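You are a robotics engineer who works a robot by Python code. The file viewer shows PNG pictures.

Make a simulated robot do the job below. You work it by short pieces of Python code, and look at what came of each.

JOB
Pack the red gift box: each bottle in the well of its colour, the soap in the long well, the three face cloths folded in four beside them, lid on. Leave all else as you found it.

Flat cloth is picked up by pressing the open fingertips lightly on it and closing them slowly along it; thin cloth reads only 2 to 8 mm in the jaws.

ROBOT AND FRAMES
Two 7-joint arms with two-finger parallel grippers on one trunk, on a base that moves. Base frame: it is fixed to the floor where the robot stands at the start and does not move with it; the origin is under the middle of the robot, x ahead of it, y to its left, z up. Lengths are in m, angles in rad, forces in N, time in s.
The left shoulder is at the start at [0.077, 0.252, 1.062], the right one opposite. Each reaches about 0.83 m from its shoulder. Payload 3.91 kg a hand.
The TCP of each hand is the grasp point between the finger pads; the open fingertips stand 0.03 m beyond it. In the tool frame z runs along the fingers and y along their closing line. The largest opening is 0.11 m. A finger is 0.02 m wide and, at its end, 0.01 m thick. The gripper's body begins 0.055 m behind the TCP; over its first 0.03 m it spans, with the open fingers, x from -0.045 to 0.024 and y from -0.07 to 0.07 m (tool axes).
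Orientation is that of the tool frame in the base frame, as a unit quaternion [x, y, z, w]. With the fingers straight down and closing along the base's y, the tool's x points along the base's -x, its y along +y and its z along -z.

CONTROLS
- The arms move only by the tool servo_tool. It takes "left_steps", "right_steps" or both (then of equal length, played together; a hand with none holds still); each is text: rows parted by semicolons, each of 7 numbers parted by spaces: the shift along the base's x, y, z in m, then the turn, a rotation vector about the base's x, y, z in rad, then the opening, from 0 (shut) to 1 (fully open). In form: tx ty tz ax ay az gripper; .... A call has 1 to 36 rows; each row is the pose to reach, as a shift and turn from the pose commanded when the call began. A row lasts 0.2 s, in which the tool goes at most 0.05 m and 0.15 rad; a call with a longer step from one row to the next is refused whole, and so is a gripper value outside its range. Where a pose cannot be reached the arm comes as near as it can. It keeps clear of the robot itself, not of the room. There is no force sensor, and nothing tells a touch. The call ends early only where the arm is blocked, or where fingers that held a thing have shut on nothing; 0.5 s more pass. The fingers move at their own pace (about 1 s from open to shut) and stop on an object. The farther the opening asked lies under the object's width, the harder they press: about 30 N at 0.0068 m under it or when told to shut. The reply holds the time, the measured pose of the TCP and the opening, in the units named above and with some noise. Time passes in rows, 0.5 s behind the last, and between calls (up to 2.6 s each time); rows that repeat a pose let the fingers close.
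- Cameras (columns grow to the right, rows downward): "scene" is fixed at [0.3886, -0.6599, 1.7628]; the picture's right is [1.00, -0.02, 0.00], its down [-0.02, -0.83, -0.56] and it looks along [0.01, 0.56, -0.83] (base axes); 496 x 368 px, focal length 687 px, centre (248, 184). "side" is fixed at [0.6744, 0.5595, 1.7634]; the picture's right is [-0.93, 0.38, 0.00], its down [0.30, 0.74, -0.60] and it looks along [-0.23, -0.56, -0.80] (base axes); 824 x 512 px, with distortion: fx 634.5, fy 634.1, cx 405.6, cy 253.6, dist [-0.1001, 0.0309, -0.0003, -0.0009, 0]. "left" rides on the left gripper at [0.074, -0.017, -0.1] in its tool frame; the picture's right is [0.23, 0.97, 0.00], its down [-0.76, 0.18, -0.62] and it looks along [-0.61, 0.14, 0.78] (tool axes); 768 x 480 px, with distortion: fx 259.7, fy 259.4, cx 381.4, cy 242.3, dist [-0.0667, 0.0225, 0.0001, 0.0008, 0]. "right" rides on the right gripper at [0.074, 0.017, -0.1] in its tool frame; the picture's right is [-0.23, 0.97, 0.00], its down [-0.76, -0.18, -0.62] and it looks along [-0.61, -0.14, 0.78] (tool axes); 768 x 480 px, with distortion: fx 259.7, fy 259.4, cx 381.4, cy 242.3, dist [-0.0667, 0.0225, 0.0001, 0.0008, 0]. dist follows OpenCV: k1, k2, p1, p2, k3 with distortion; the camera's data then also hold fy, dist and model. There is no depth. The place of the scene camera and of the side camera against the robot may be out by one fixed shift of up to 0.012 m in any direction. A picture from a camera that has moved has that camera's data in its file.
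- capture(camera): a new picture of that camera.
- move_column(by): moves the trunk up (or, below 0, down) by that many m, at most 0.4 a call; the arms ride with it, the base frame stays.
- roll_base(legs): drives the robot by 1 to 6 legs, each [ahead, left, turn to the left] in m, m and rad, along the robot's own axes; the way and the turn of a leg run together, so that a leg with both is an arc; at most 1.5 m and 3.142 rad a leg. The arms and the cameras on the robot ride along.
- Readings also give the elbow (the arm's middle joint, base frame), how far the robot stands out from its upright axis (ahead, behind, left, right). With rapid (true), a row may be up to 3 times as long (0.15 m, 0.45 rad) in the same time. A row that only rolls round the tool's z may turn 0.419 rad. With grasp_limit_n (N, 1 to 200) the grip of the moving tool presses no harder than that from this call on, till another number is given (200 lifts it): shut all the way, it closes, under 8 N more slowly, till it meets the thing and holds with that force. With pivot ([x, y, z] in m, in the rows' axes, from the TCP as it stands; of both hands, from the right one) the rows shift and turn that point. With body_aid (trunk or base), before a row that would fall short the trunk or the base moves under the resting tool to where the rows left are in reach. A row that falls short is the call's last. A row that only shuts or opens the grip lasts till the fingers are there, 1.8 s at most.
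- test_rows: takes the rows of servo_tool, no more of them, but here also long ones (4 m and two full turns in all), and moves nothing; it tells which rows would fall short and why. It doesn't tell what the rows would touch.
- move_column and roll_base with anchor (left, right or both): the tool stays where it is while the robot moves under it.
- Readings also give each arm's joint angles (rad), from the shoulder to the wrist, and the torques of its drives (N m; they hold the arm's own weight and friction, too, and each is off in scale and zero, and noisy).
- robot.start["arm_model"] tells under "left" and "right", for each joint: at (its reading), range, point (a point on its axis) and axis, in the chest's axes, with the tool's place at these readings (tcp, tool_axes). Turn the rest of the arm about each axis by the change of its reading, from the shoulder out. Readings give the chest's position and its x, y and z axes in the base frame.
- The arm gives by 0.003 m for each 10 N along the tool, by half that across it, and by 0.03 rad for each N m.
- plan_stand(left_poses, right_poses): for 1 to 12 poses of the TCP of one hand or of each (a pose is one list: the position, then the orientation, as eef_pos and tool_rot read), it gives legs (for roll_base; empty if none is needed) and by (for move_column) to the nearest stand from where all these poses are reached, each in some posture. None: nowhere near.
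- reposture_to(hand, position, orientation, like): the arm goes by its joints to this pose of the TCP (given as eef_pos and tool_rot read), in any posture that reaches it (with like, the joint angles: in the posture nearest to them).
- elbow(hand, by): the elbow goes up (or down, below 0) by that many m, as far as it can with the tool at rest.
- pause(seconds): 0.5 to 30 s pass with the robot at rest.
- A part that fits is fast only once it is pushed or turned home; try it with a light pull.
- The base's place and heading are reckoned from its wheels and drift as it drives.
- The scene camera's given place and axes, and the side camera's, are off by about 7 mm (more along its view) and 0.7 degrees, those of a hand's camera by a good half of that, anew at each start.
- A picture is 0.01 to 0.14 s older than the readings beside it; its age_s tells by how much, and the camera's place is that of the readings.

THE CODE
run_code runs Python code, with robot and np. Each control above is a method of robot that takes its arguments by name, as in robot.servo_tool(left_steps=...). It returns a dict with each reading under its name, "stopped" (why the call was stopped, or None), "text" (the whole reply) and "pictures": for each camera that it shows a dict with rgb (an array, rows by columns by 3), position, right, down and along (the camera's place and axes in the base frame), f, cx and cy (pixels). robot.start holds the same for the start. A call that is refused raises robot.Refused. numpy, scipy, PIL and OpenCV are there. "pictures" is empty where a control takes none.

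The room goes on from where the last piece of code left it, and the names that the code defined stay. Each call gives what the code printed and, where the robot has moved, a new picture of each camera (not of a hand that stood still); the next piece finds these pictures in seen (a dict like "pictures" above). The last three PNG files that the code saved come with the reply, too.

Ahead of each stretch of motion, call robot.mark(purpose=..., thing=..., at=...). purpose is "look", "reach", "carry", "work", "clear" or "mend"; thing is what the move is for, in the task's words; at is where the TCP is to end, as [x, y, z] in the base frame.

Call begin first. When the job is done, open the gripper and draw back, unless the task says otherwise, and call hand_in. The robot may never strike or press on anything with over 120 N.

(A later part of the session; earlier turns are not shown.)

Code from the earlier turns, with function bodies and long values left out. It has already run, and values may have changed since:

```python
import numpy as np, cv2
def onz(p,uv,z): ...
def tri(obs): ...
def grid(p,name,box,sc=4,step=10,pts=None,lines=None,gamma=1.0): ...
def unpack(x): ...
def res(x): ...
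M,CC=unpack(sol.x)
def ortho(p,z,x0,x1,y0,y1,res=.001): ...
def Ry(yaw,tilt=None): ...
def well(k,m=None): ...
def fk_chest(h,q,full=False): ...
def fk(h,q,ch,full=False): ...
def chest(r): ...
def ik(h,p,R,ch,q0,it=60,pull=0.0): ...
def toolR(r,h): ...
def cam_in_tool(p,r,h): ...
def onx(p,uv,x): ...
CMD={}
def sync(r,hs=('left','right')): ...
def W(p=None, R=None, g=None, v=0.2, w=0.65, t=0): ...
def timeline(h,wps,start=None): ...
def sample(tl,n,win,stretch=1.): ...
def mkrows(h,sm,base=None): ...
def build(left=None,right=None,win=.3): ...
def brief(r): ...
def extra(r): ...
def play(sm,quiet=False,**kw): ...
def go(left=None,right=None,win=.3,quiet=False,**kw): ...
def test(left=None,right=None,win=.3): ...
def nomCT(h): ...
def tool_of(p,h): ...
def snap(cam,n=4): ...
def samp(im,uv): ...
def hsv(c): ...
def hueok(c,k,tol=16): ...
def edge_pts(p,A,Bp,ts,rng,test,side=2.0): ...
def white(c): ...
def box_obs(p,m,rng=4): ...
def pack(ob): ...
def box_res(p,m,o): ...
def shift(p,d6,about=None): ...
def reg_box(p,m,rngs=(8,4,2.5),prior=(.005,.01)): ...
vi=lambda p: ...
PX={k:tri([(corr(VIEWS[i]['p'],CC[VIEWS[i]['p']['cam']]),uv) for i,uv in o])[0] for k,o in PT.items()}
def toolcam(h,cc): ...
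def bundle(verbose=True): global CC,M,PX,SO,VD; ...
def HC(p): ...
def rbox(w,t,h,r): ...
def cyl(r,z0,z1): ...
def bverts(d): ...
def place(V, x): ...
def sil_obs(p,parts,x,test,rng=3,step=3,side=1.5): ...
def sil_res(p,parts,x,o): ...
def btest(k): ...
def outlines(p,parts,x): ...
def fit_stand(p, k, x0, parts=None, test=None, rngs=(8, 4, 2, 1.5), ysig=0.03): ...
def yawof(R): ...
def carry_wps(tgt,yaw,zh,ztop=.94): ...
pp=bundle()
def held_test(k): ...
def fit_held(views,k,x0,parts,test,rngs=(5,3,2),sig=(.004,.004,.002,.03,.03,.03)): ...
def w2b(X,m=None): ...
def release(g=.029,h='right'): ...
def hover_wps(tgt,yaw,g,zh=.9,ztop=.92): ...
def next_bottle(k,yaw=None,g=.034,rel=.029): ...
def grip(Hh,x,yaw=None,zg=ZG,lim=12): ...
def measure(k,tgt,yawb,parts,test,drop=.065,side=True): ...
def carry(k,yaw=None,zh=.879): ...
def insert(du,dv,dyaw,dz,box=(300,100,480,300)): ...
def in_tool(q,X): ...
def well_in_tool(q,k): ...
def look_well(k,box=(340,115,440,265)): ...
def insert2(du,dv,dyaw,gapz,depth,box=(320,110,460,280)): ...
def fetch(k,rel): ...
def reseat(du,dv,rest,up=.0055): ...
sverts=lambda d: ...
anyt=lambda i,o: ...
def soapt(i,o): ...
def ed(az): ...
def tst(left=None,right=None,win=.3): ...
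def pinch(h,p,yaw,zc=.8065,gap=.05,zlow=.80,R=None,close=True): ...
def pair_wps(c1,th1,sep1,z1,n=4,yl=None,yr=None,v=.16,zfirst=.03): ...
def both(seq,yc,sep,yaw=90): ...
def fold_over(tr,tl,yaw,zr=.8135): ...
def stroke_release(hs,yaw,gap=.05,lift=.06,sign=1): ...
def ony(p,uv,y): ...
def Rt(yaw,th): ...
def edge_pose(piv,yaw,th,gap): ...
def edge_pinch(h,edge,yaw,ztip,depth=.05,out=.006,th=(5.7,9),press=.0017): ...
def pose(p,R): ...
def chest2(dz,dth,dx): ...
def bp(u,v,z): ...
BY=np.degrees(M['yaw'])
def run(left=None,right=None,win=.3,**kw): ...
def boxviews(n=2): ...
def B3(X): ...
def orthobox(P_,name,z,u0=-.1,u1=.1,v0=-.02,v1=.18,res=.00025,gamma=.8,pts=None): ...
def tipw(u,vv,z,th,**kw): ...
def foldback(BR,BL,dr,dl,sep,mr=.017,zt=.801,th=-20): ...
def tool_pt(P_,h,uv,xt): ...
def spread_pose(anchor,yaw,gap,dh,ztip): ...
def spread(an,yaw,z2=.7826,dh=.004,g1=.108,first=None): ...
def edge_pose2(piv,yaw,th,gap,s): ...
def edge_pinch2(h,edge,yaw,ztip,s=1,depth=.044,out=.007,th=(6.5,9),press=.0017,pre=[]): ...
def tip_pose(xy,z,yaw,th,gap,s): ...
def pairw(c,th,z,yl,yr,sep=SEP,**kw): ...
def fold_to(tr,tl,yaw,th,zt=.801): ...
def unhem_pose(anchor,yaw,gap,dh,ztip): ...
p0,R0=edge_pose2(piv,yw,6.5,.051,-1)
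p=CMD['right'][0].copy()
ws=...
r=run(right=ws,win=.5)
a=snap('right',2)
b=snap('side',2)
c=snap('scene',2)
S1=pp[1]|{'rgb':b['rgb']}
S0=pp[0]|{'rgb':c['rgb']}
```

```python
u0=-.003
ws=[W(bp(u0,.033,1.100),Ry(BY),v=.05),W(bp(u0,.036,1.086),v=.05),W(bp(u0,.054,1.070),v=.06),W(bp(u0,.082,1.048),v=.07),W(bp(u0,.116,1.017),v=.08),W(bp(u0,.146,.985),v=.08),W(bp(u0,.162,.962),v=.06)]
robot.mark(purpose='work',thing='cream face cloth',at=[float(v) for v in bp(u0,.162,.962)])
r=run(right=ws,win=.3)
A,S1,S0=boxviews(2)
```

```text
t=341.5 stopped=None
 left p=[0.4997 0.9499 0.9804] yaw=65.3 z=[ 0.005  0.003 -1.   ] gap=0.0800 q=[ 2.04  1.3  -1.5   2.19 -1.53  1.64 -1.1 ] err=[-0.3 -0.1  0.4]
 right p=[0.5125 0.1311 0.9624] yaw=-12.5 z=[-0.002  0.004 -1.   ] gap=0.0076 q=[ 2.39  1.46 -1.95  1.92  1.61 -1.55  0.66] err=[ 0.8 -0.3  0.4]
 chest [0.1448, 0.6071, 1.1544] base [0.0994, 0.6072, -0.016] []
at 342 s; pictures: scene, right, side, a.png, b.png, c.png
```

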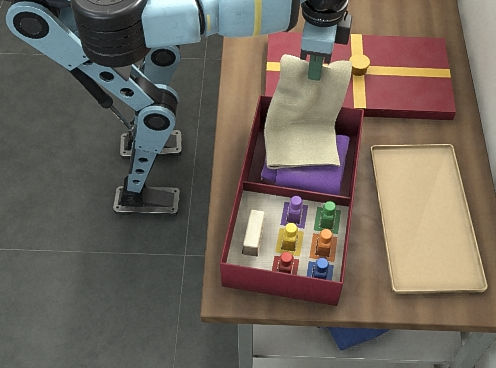

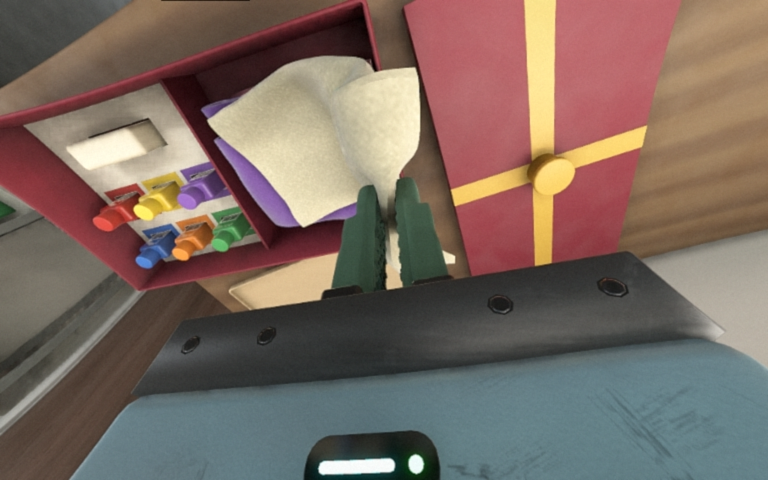

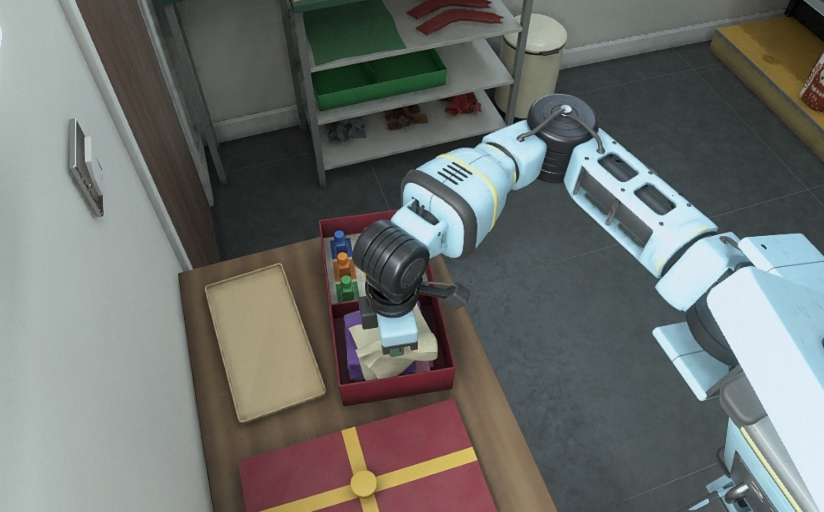

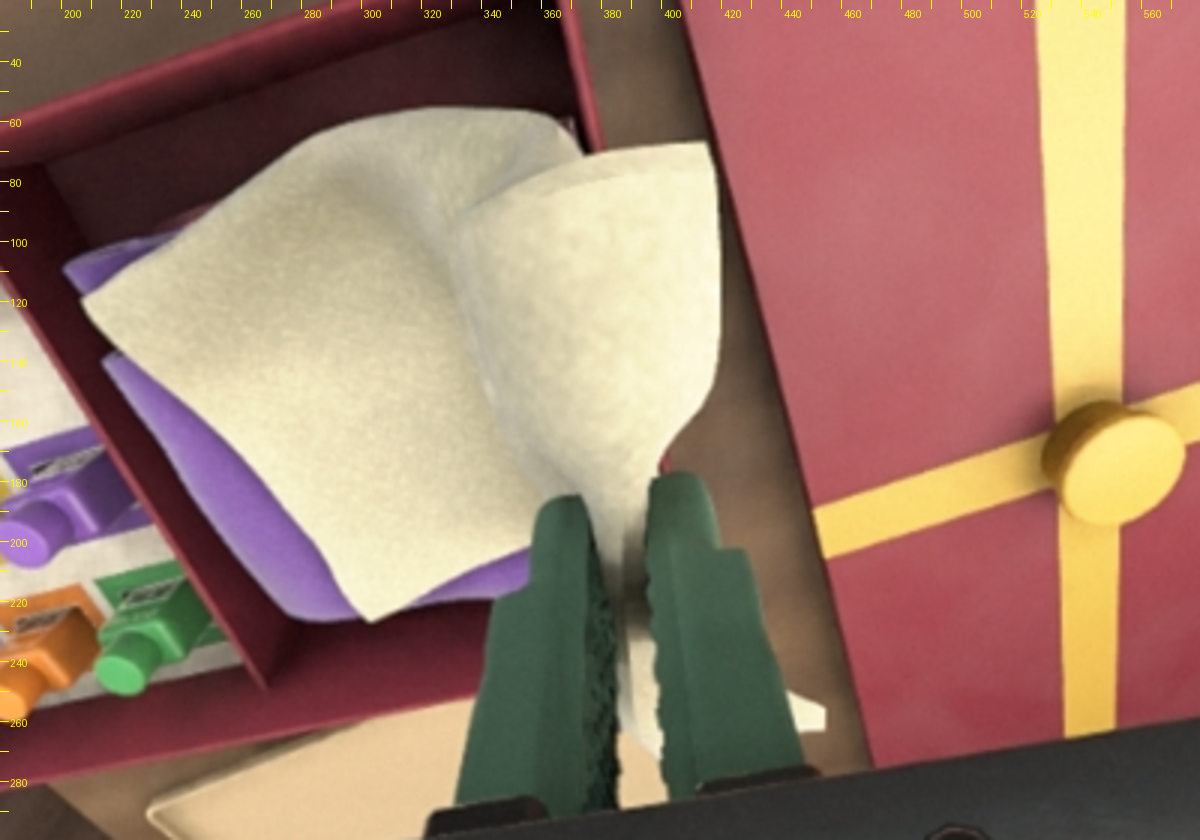

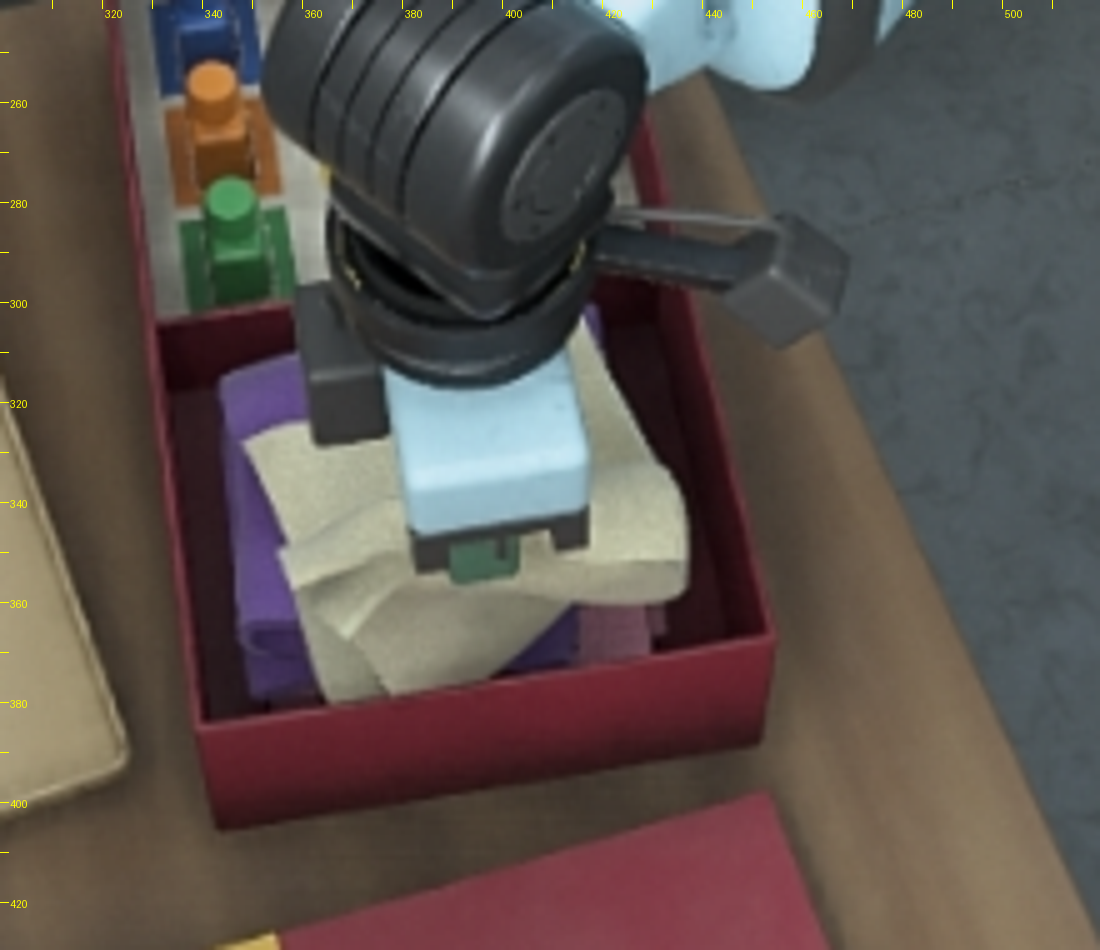

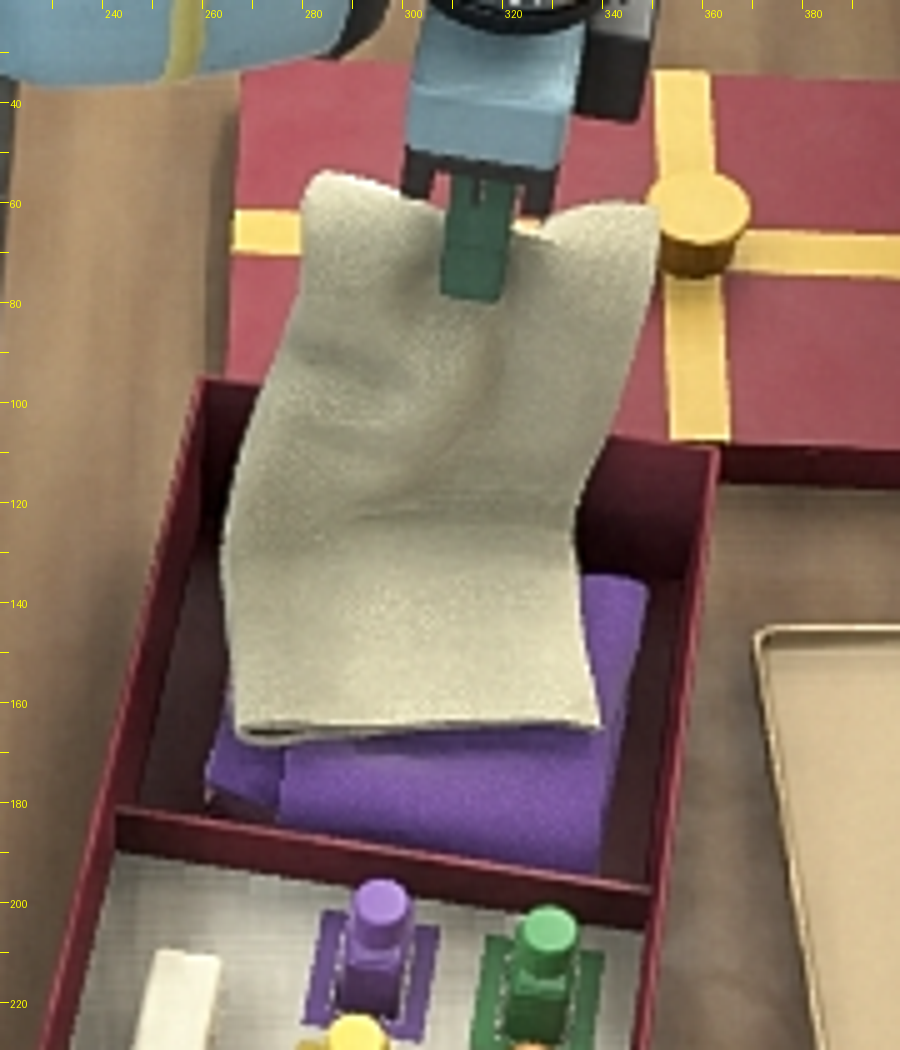

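```python
for obs in [[(S0,(339.5,164.5)),(S1,(346,328)),(A,(303,227))],[(S0,(267,166)),(A,(206.5,119)),(S1,(414,303))],[(S0,(267,166)),(A,(206.5,119))]]:
    X,e=tri([(p,np.array(uv)) for p,uv in obs]); print(w2b(X),X[2],e)
for uv in [(334.5,122),(335,140)]:
    print([w2b(onz(S0,uv,z))[:2] for z in(.835,.845,.86)])
orthobox(A,'a.png',.838,u0=-.11,u1=.11,v0=-.02,v1=.2)
orthobox(S0,'b.png',.838,u0=-.11,u1=.11,v0=-.02,v1=.2)
orthobox(S1,'c.png',.838,u0=-.11,u1=.11,v0=-.02,v1=.2)
```

```text
[0.0657 0.0563 0.0569] 0.8334054128259325 [array([-0.1,  1.2]), array([ 1.9, -1. ]), array([3.3, 2.3])]
[-0.0548  0.0285  0.0632] 0.83973464501633 [array([-0.8,  0.2]), array([6.9, 3.1]), array([ 1.1, -2. ])]
[-0.0559  0.0267  0.066 ] 0.8425191996959133 [array([-1.6, -0.1]), array([2.3, 3.2])]
[array([0.0467, 0.1484]), array([0.0466, 0.1399]), array([0.0466, 0.1272])]
[array([0.0521, 0.1084]), array([0.052 , 0.1003]), array([0.0519, 0.0883])]
at 342 s; pictures: a.png, b.png, c.png
```

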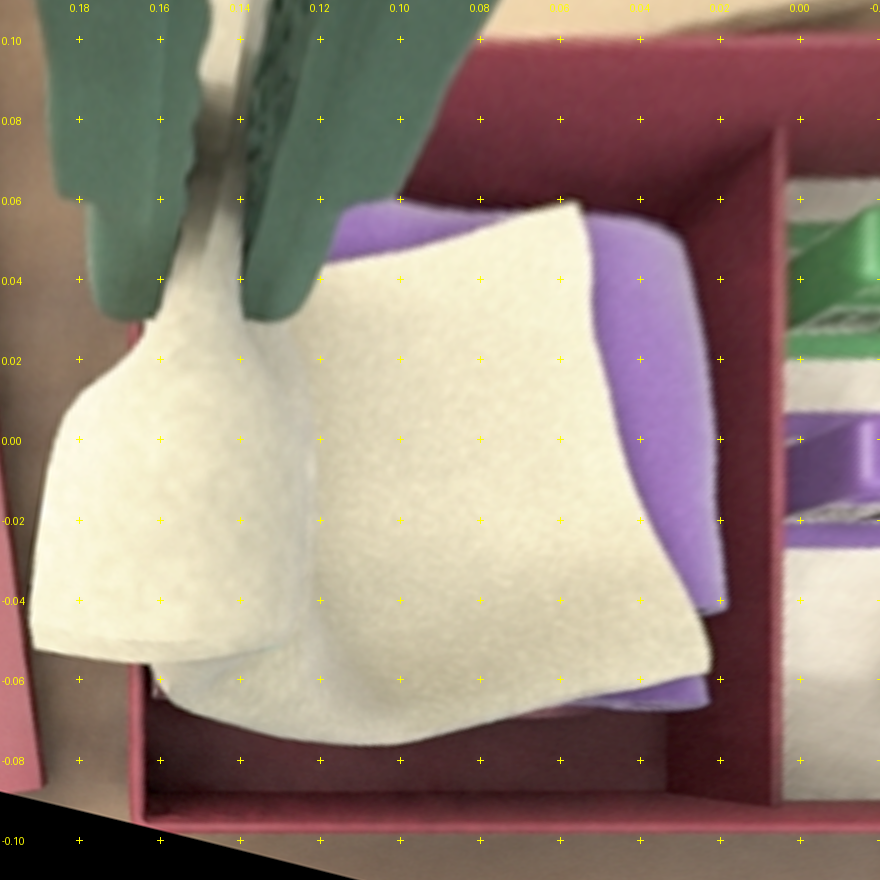

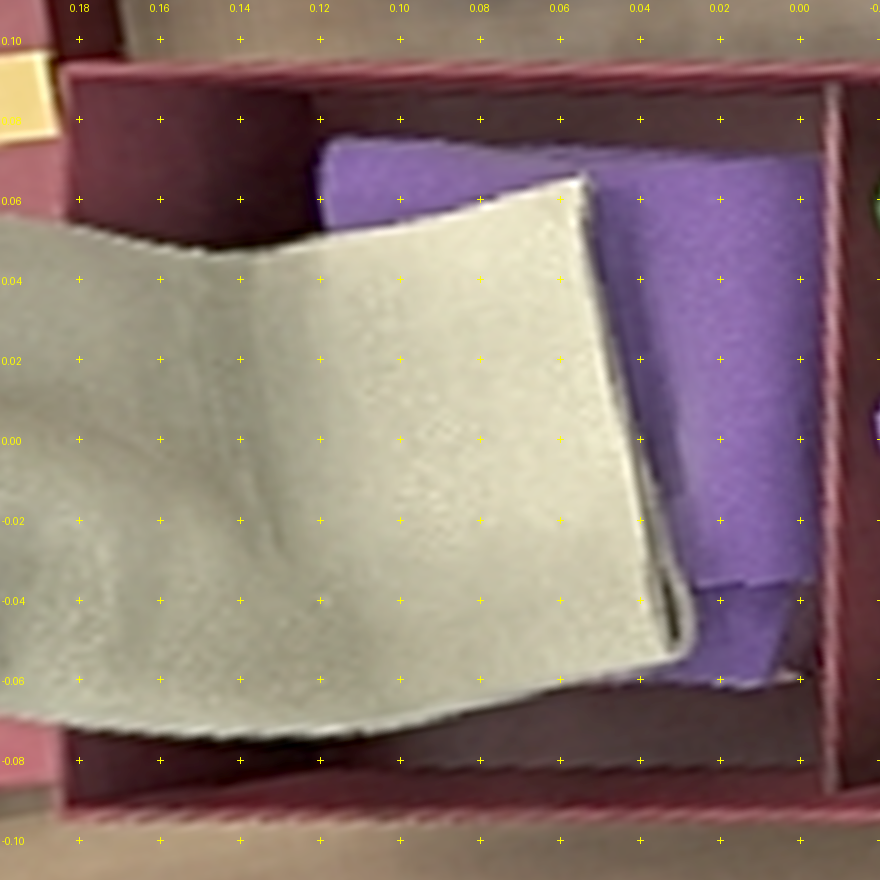

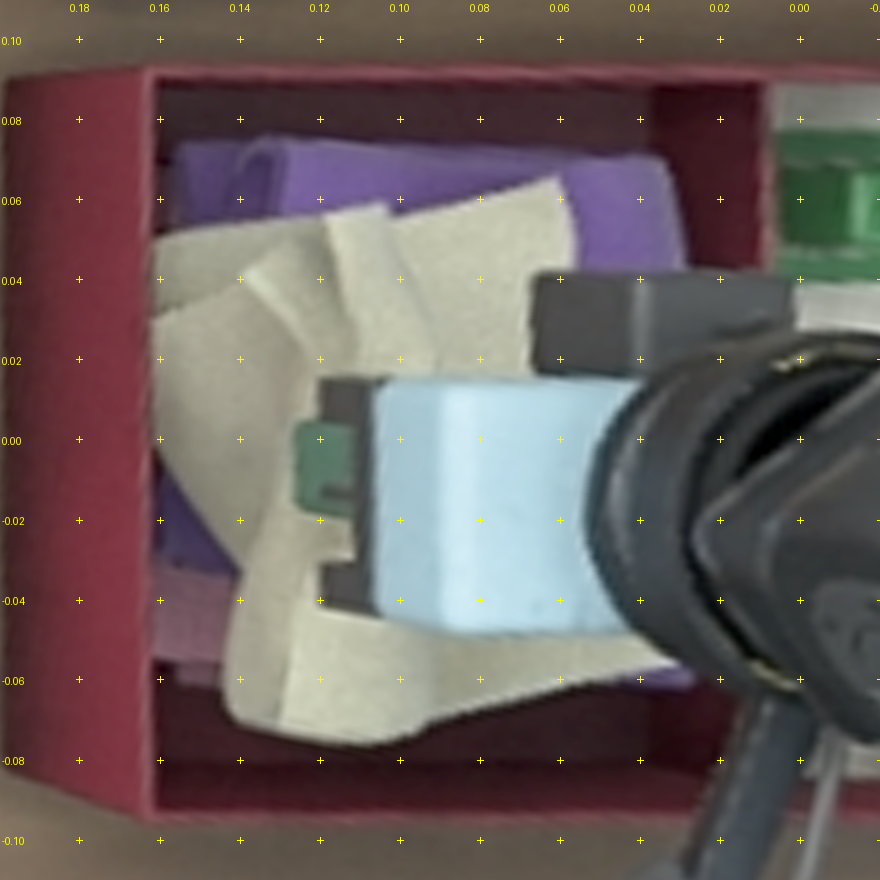

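```python
def tipw2(u,vv,z,dy,th,**kw):
    R=Rt(BY+dy,th); return W(bp(u,vv,z)-R.apply([0,0,.03]),R,**kw)
f=np.array([.004,.042]); e=np.array([-.225,.974])
ws=[tipw2(-.009,.140,.918,4,3,v=.06),tipw2(*(f+.075*e),.905,9,8,v=.06),tipw2(*(f+.052*e),.884,12,14,v=.06),tipw2(*(f+.037*e),.860,13,20,v=.05)]
robot.mark(purpose='work',thing='cream face cloth',at=[float(v) for v in ws[-1]['p']])
r=run(right=ws,win=.3)
A,S1,S0=boxviews(2)
```

```text
t=344.4 stopped=None
 left p=[0.4997 0.9499 0.9804] yaw=65.3 z=[ 0.005  0.003 -1.   ] gap=0.0800 q=[ 2.04  1.3  -1.5   2.19 -1.53  1.64 -1.1 ] err=[-0.3 -0.1  0.4]
 right p=[0.4924 0.0385 0.8886] yaw=0.2 z=[-0.007  0.341 -0.94 ] gap=0.0075 q=[ 2.22  1.54 -2.02  1.49  1.95 -1.37 -0.15] err=[-0.2 -0.9  0.4]
 chest [0.1448, 0.6071, 1.1544] base [0.0994, 0.6072, -0.016] []
at 345 s; pictures: scene, right, side, a.png, b.png, c.png
```

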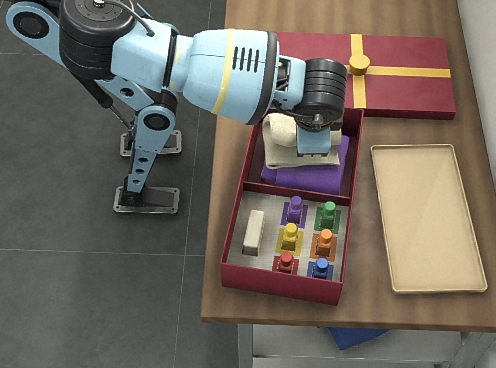

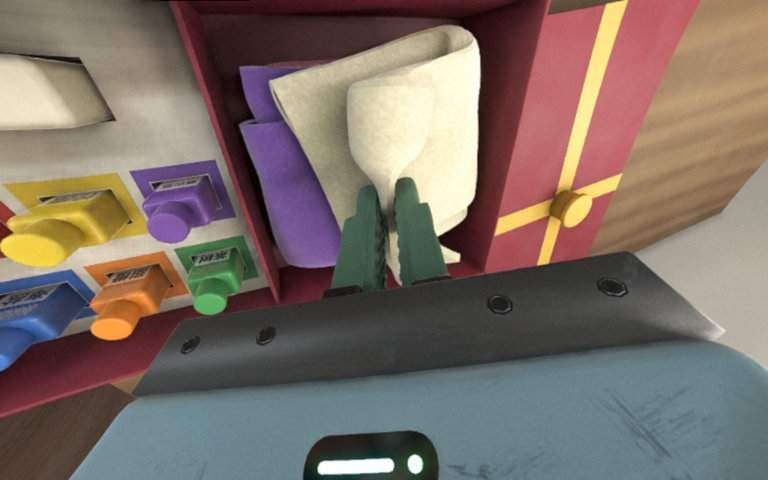

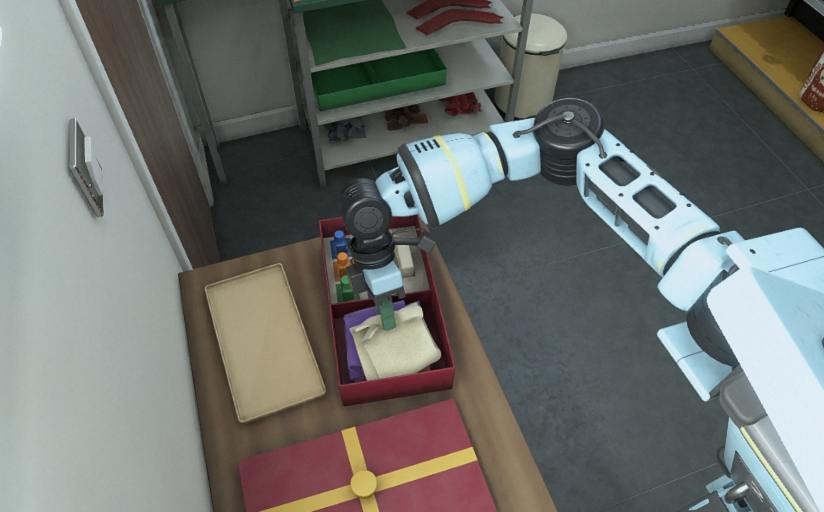

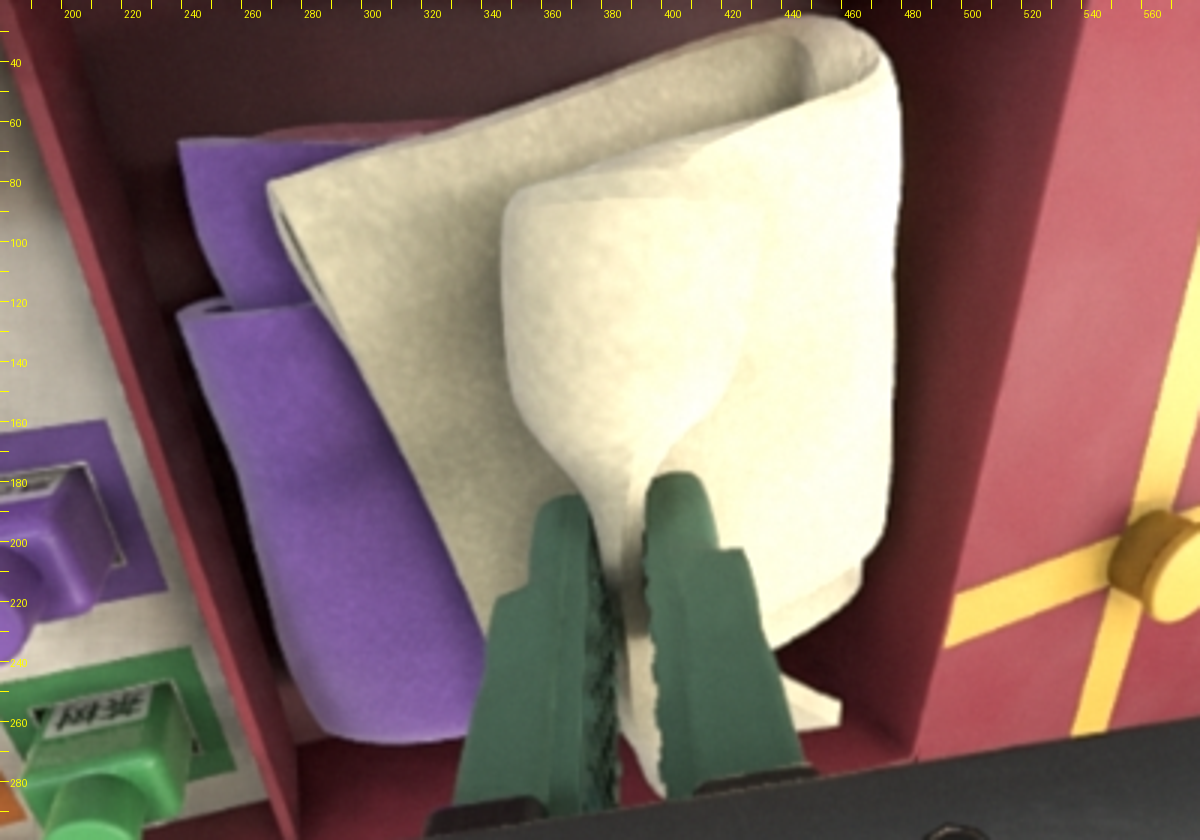

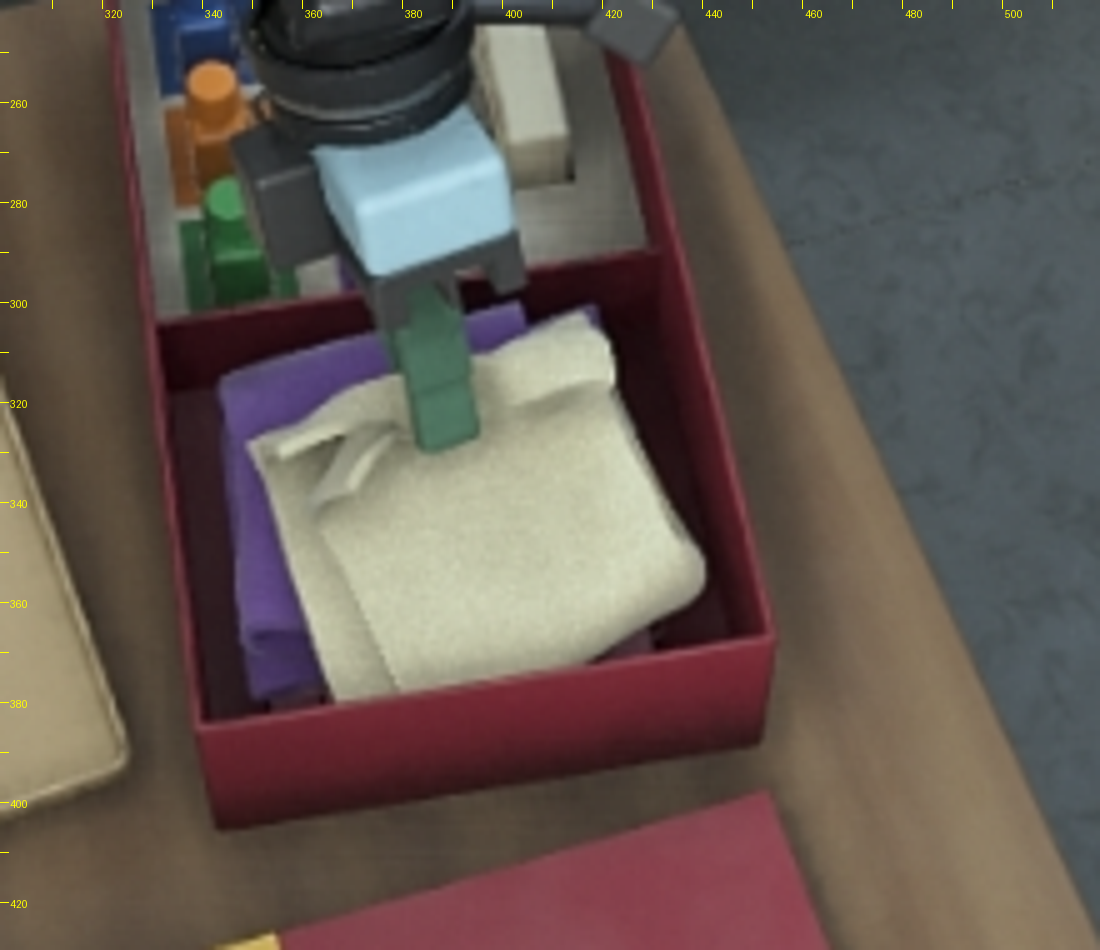

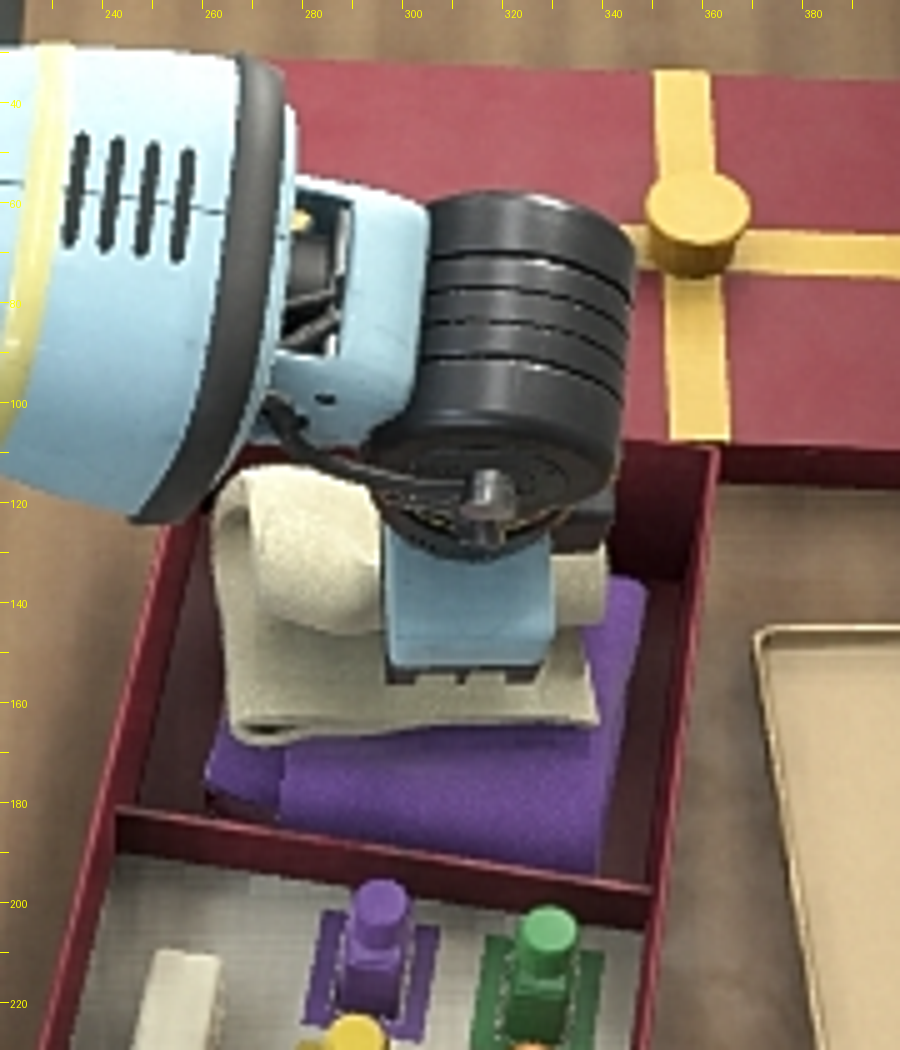

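```python
def relpose(d,z,th,g,du=0,dy=13):
    # place of the +v finger's inner tip edge
    q=f+d*e+np.array([du,0]); R=Rt(BY+dy,th); return bp(q[0],q[1],z)-R.apply([0,g/2,.03]),R,g/.11
sm=[relpose(.040,.860,17,.018,.001),relpose(.039,.859,13,.030,.002),relpose(.038,.858,9,.043,.002),relpose(.037,.858,5,.056,.002),relpose(.036,.858,3,.066,.002)]
robot.mark(purpose='clear',thing='cream face cloth',at=[float(v) for v in sm[-1][0]])
r=play({'right':sm})
A,S1,S0=boxviews(2)
```

```text
t=345.8 stopped=None
 left p=[0.4997 0.9499 0.9804] yaw=65.3 z=[ 0.005  0.003 -1.   ] gap=0.0800 q=[ 2.04  1.3  -1.5   2.19 -1.53  1.64 -1.1 ] err=[-0.3 -0.1  0.4]
 right p=[0.4948 0.0134 0.8866] yaw=0.6 z=[-0.004  0.056 -0.998] gap=0.0656 q=[ 2.22  1.55 -1.98  1.59  1.63 -1.36  0.01] err=[-0.1 -0.3  0.4]
 chest [0.1448, 0.6071, 1.1544] base [0.0994, 0.6072, -0.016] []
at 346 s; pictures: scene, right, side, a.png, b.png, c.png
```

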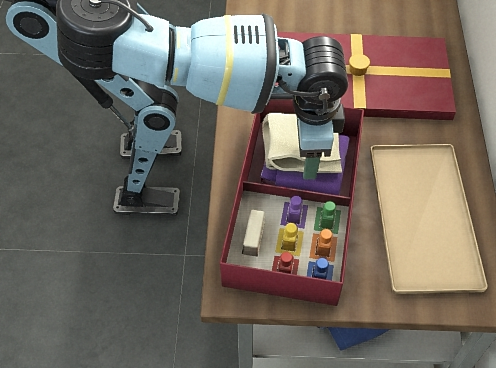

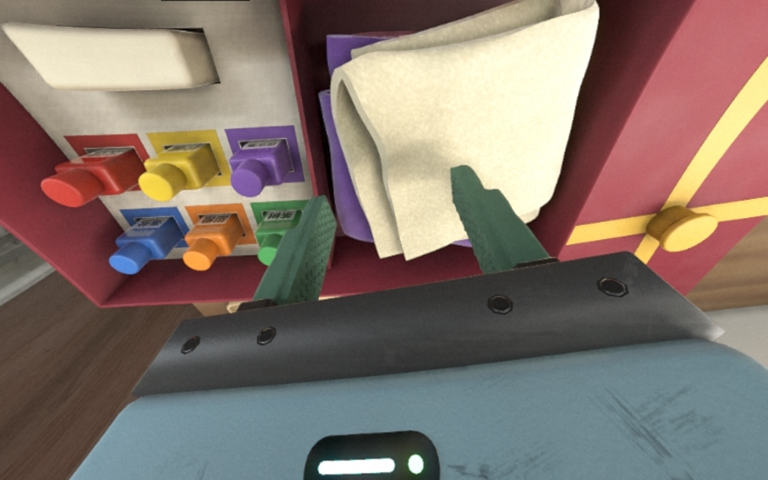

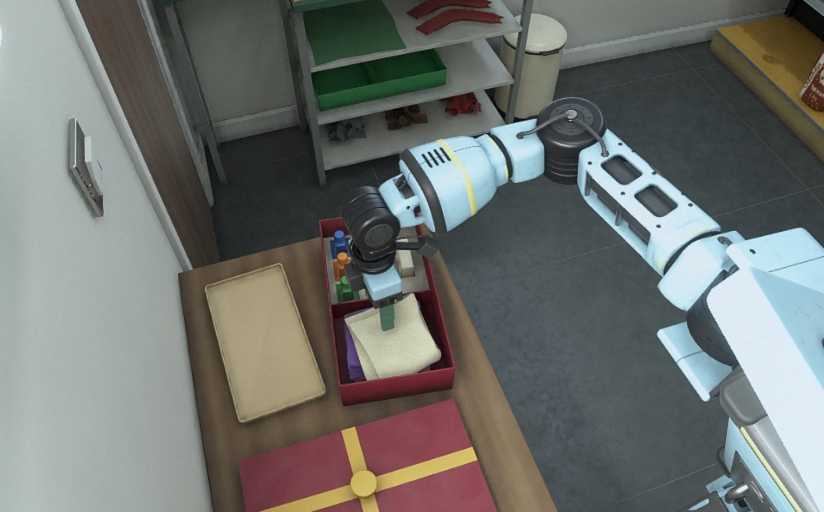

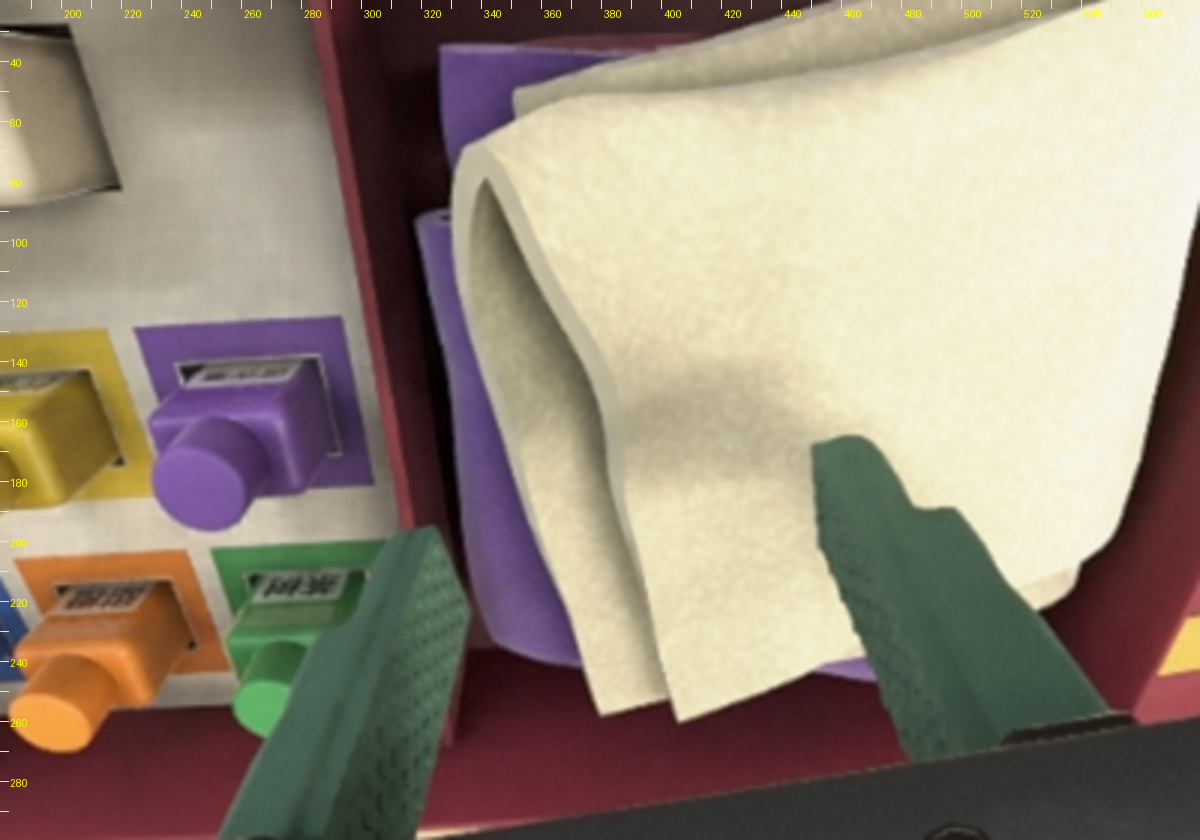

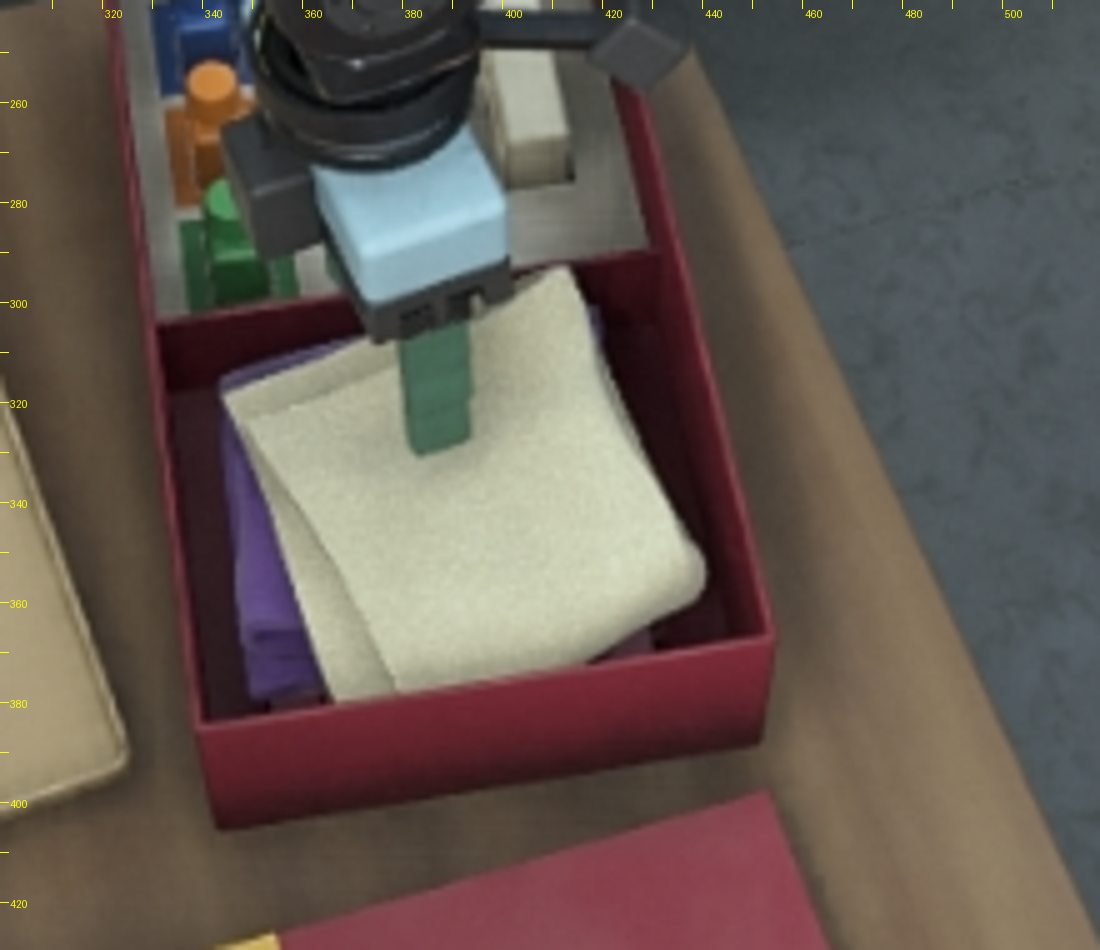

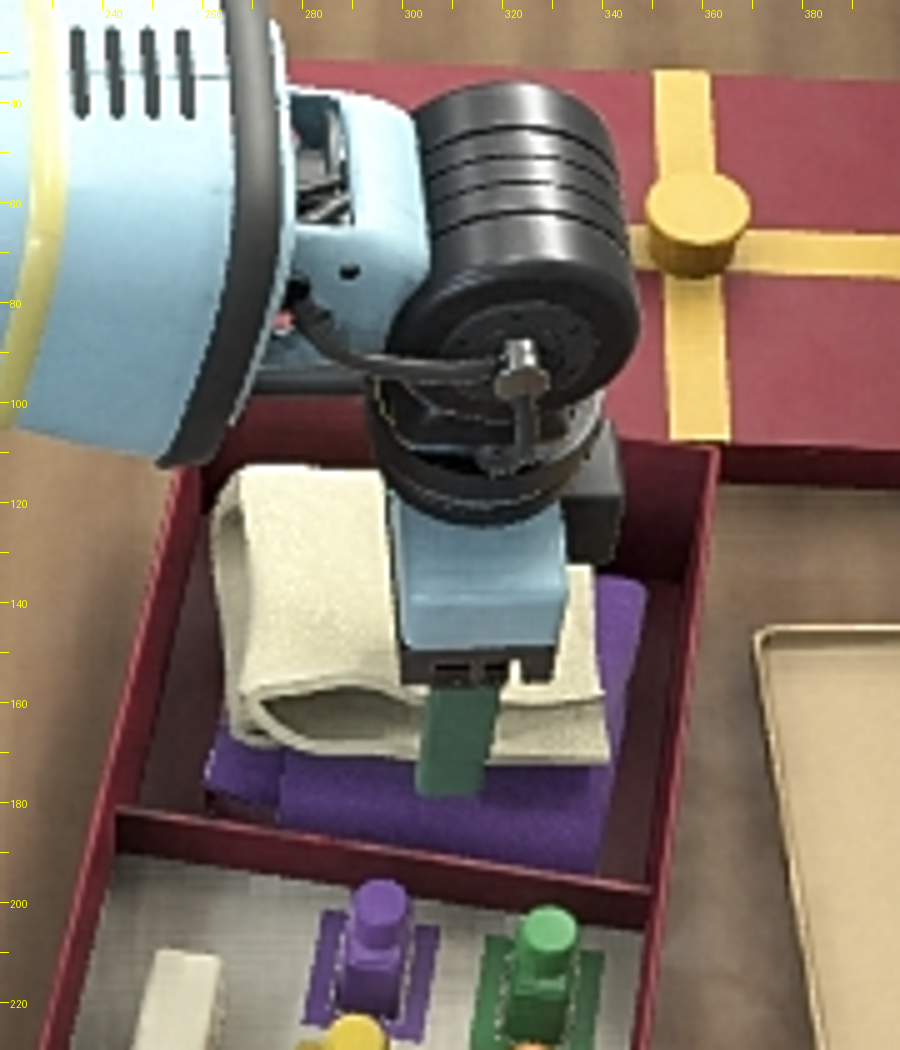

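```python
K=np.array([.6241,.2703]); BC=bp(0,0,0)[:2]
p=CMD['right'][0].copy()
for y0,dy in [(-45,82.3),(-4.6,82.3),(-25,82.3),(60,-97.7),(85,-97.7)]:
    ws=[W(p+[0,0,.1],Ry(0)),W([*K,.93],Ry(y0)),W([*K,.832]),W([*K,.94]),W([*BC,.94],Ry(y0+dy)),W([*BC,.88])]
    print(y0,dy,tst(right=ws))
print(M); print(PX if len(str(PX))<2500 else list(PX)[:60])
print(robot.start['arm_model']['right'] if len(str(robot.start['arm_model']['right']))<2500 else '')
```

```text
-45 82.3 True
-4.6 82.3 True
-25 82.3 True
60 -97.7 True
85 -97.7 True
{'bx': np.float64(0.48206845179729146), 'by': np.float64(-0.025549587517278444), 'yaw': np.float64(-0.21499793465180408), 'zt': np.float64(0.7765157387092242), 'W': np.float64(0.18479214737410077), 'Ln': np.float64(0.3430539897989844), 'H': np.float64(0.0768411548000858), 'hi': np.float64(0.025776512481459655), 'hb': np.float64(0.00352895221419945), 'u0': np.float64(0.0029732579475091783), 'du': np.float64(0.055154487263611864), 'v0': np.float64(-0.138425969952958), 'dv': np.float64(0.05203879661545232), 'oa': np.float64(0.01997487734376648), 'ob': np.float64(0.02300643430491944), 'ia': np.float64(0.011170089420592303), 'ib': np.float64(0.015906411361074076), 'su': np.float64(-0.056073418271189925), 'sv': np.float64(-0.08641301762904231), 'sa': np.float64(0.01299833814571924), 'sb': np.float64(0.03597948944541283)}
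{'cap_green': array([0.6863, 0.062 , 0.8455]), 'cap_blue': array([0.6589, 0.0226, 0.8458]), 'cap_red': array([ 0.6489, -0.0456,  0.8452]), 'cap_orange': array([ 0.6794, -0.1347,  0.8451]), 'cap_purple': array([ 0.7391, -0.1002,  0.8457]), 'cap_yellow': array([ 0.7232, -0.1739,  0.8459]), 'soap0': array([0.6991, 0.0016, 0.8271]), 'soap1': array([0.7177, 0.0121, 0.827 ]), 'soap2': array([ 0.7515, -0.0471,  0.8272]), 'soap3': array([ 0.7321, -0.0582,  0.8284]), 'lid_near_left': array([0.4555, 0.3842, 0.7974]), 'lid_near_right': array([0.4397, 0.1868, 0.7992]), 'lid_far_right': array([0.7908, 0.158 , 0.7987]), 'knob': array([0.6241, 0.2703, 0.8231])}
{'at': [2.05094, 0.78924, -1.03132, 2.46353, 1.9141, -1.90782, 1.71671], 'range': [[-1.15192, 2.96706], [-0.40143, 2.56563], [-2.56563, 2.56563], [0.03491, 2.51327], [-2.86234, 2.86234], [-2.00713, 2.00713], [-3.00197, 3.00197]], 'point': [[0.02, -0.182, 0.0], [0.02, -0.252, 0.0], [0.0824, -0.3229, 0.0325], [0.237, -0.4701, 0.1304], [0.2267, -0.3777, 0.1743], [0.1647, -0.1831, 0.2179], [0.1943, -0.1828, 0.1715]], 'axis': [[0.0, -1.0, 0.0], [0.4619, 0.0, -0.8869], [0.6247, -0.7098, 0.3254], [-0.7197, -0.3618, 0.5925], [-0.2965, 0.9319, 0.2089], [0.8334, 0.1457, 0.5332], [0.5383, 0.0053, -0.8428]], 'slides': [False, False, False, False, False, False, False], 'tcp': [0.267, -0.182, 0.0578], 'tool_axes': [[-0.8428, -0.0003, -0.5383], [-0.0031, 1.0, 0.0043], [0.5383, 0.0053, -0.8428]]}
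at 346 s; pictures: scene, side
```

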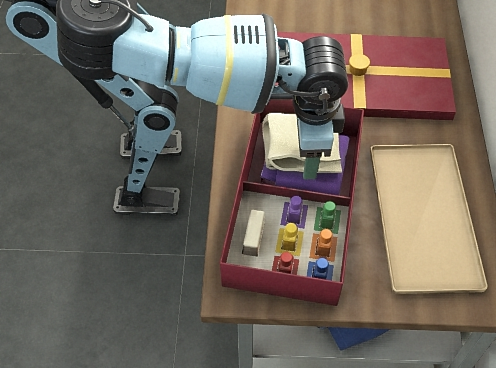

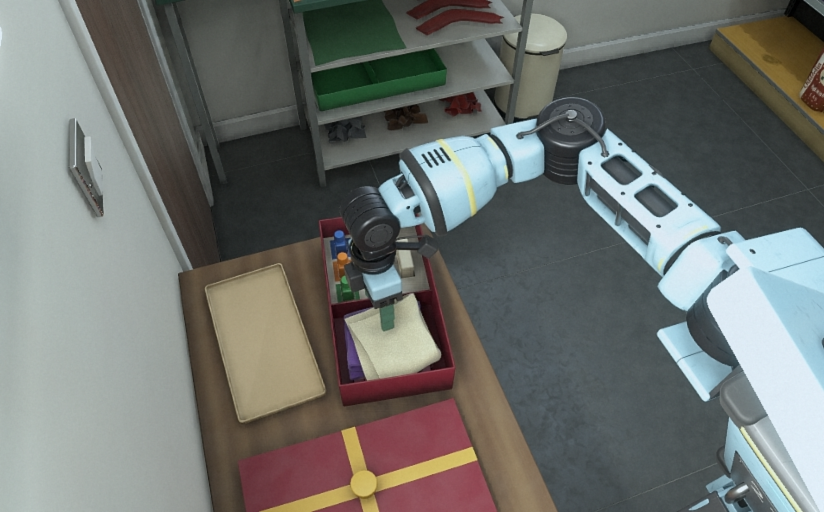

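```python
p=CMD['right'][0].copy()
robot.mark(purpose='reach',thing='lid',at=[.6241,.2703,.832])
r=run(right=[W(p+[0,0,.035],v=.1),W([.53,.09,.99],Ry(-2),.06,v=.16)])
A,S1,S0=boxviews(4)
orthobox(A,'a.png',.845,u0=-.11,u1=.11,v0=-.02,v1=.2)
```

```text
t=347.8 stopped=None
 left p=[0.4998 0.9499 0.9802] yaw=65.3 z=[ 0.004  0.005 -1.   ] gap=0.0800 q=[ 2.02  1.3  -1.49  2.19 -1.53  1.64 -1.1 ] err=[-0.2 -0.1  0.2]
 right p=[0.5301 0.0904 0.9905] yaw=-1.9 z=[-0.006  0.    -1.   ] gap=0.0596 q=[ 2.42  1.43 -1.91  1.75  1.63 -1.61  0.33] err=[0.1 0.4 0.5]
 chest [0.1446, 0.607, 1.1559] base [0.0994, 0.6072, -0.016] []
at 348 s; pictures: scene, right, side, b.png, c.png, a.png
```

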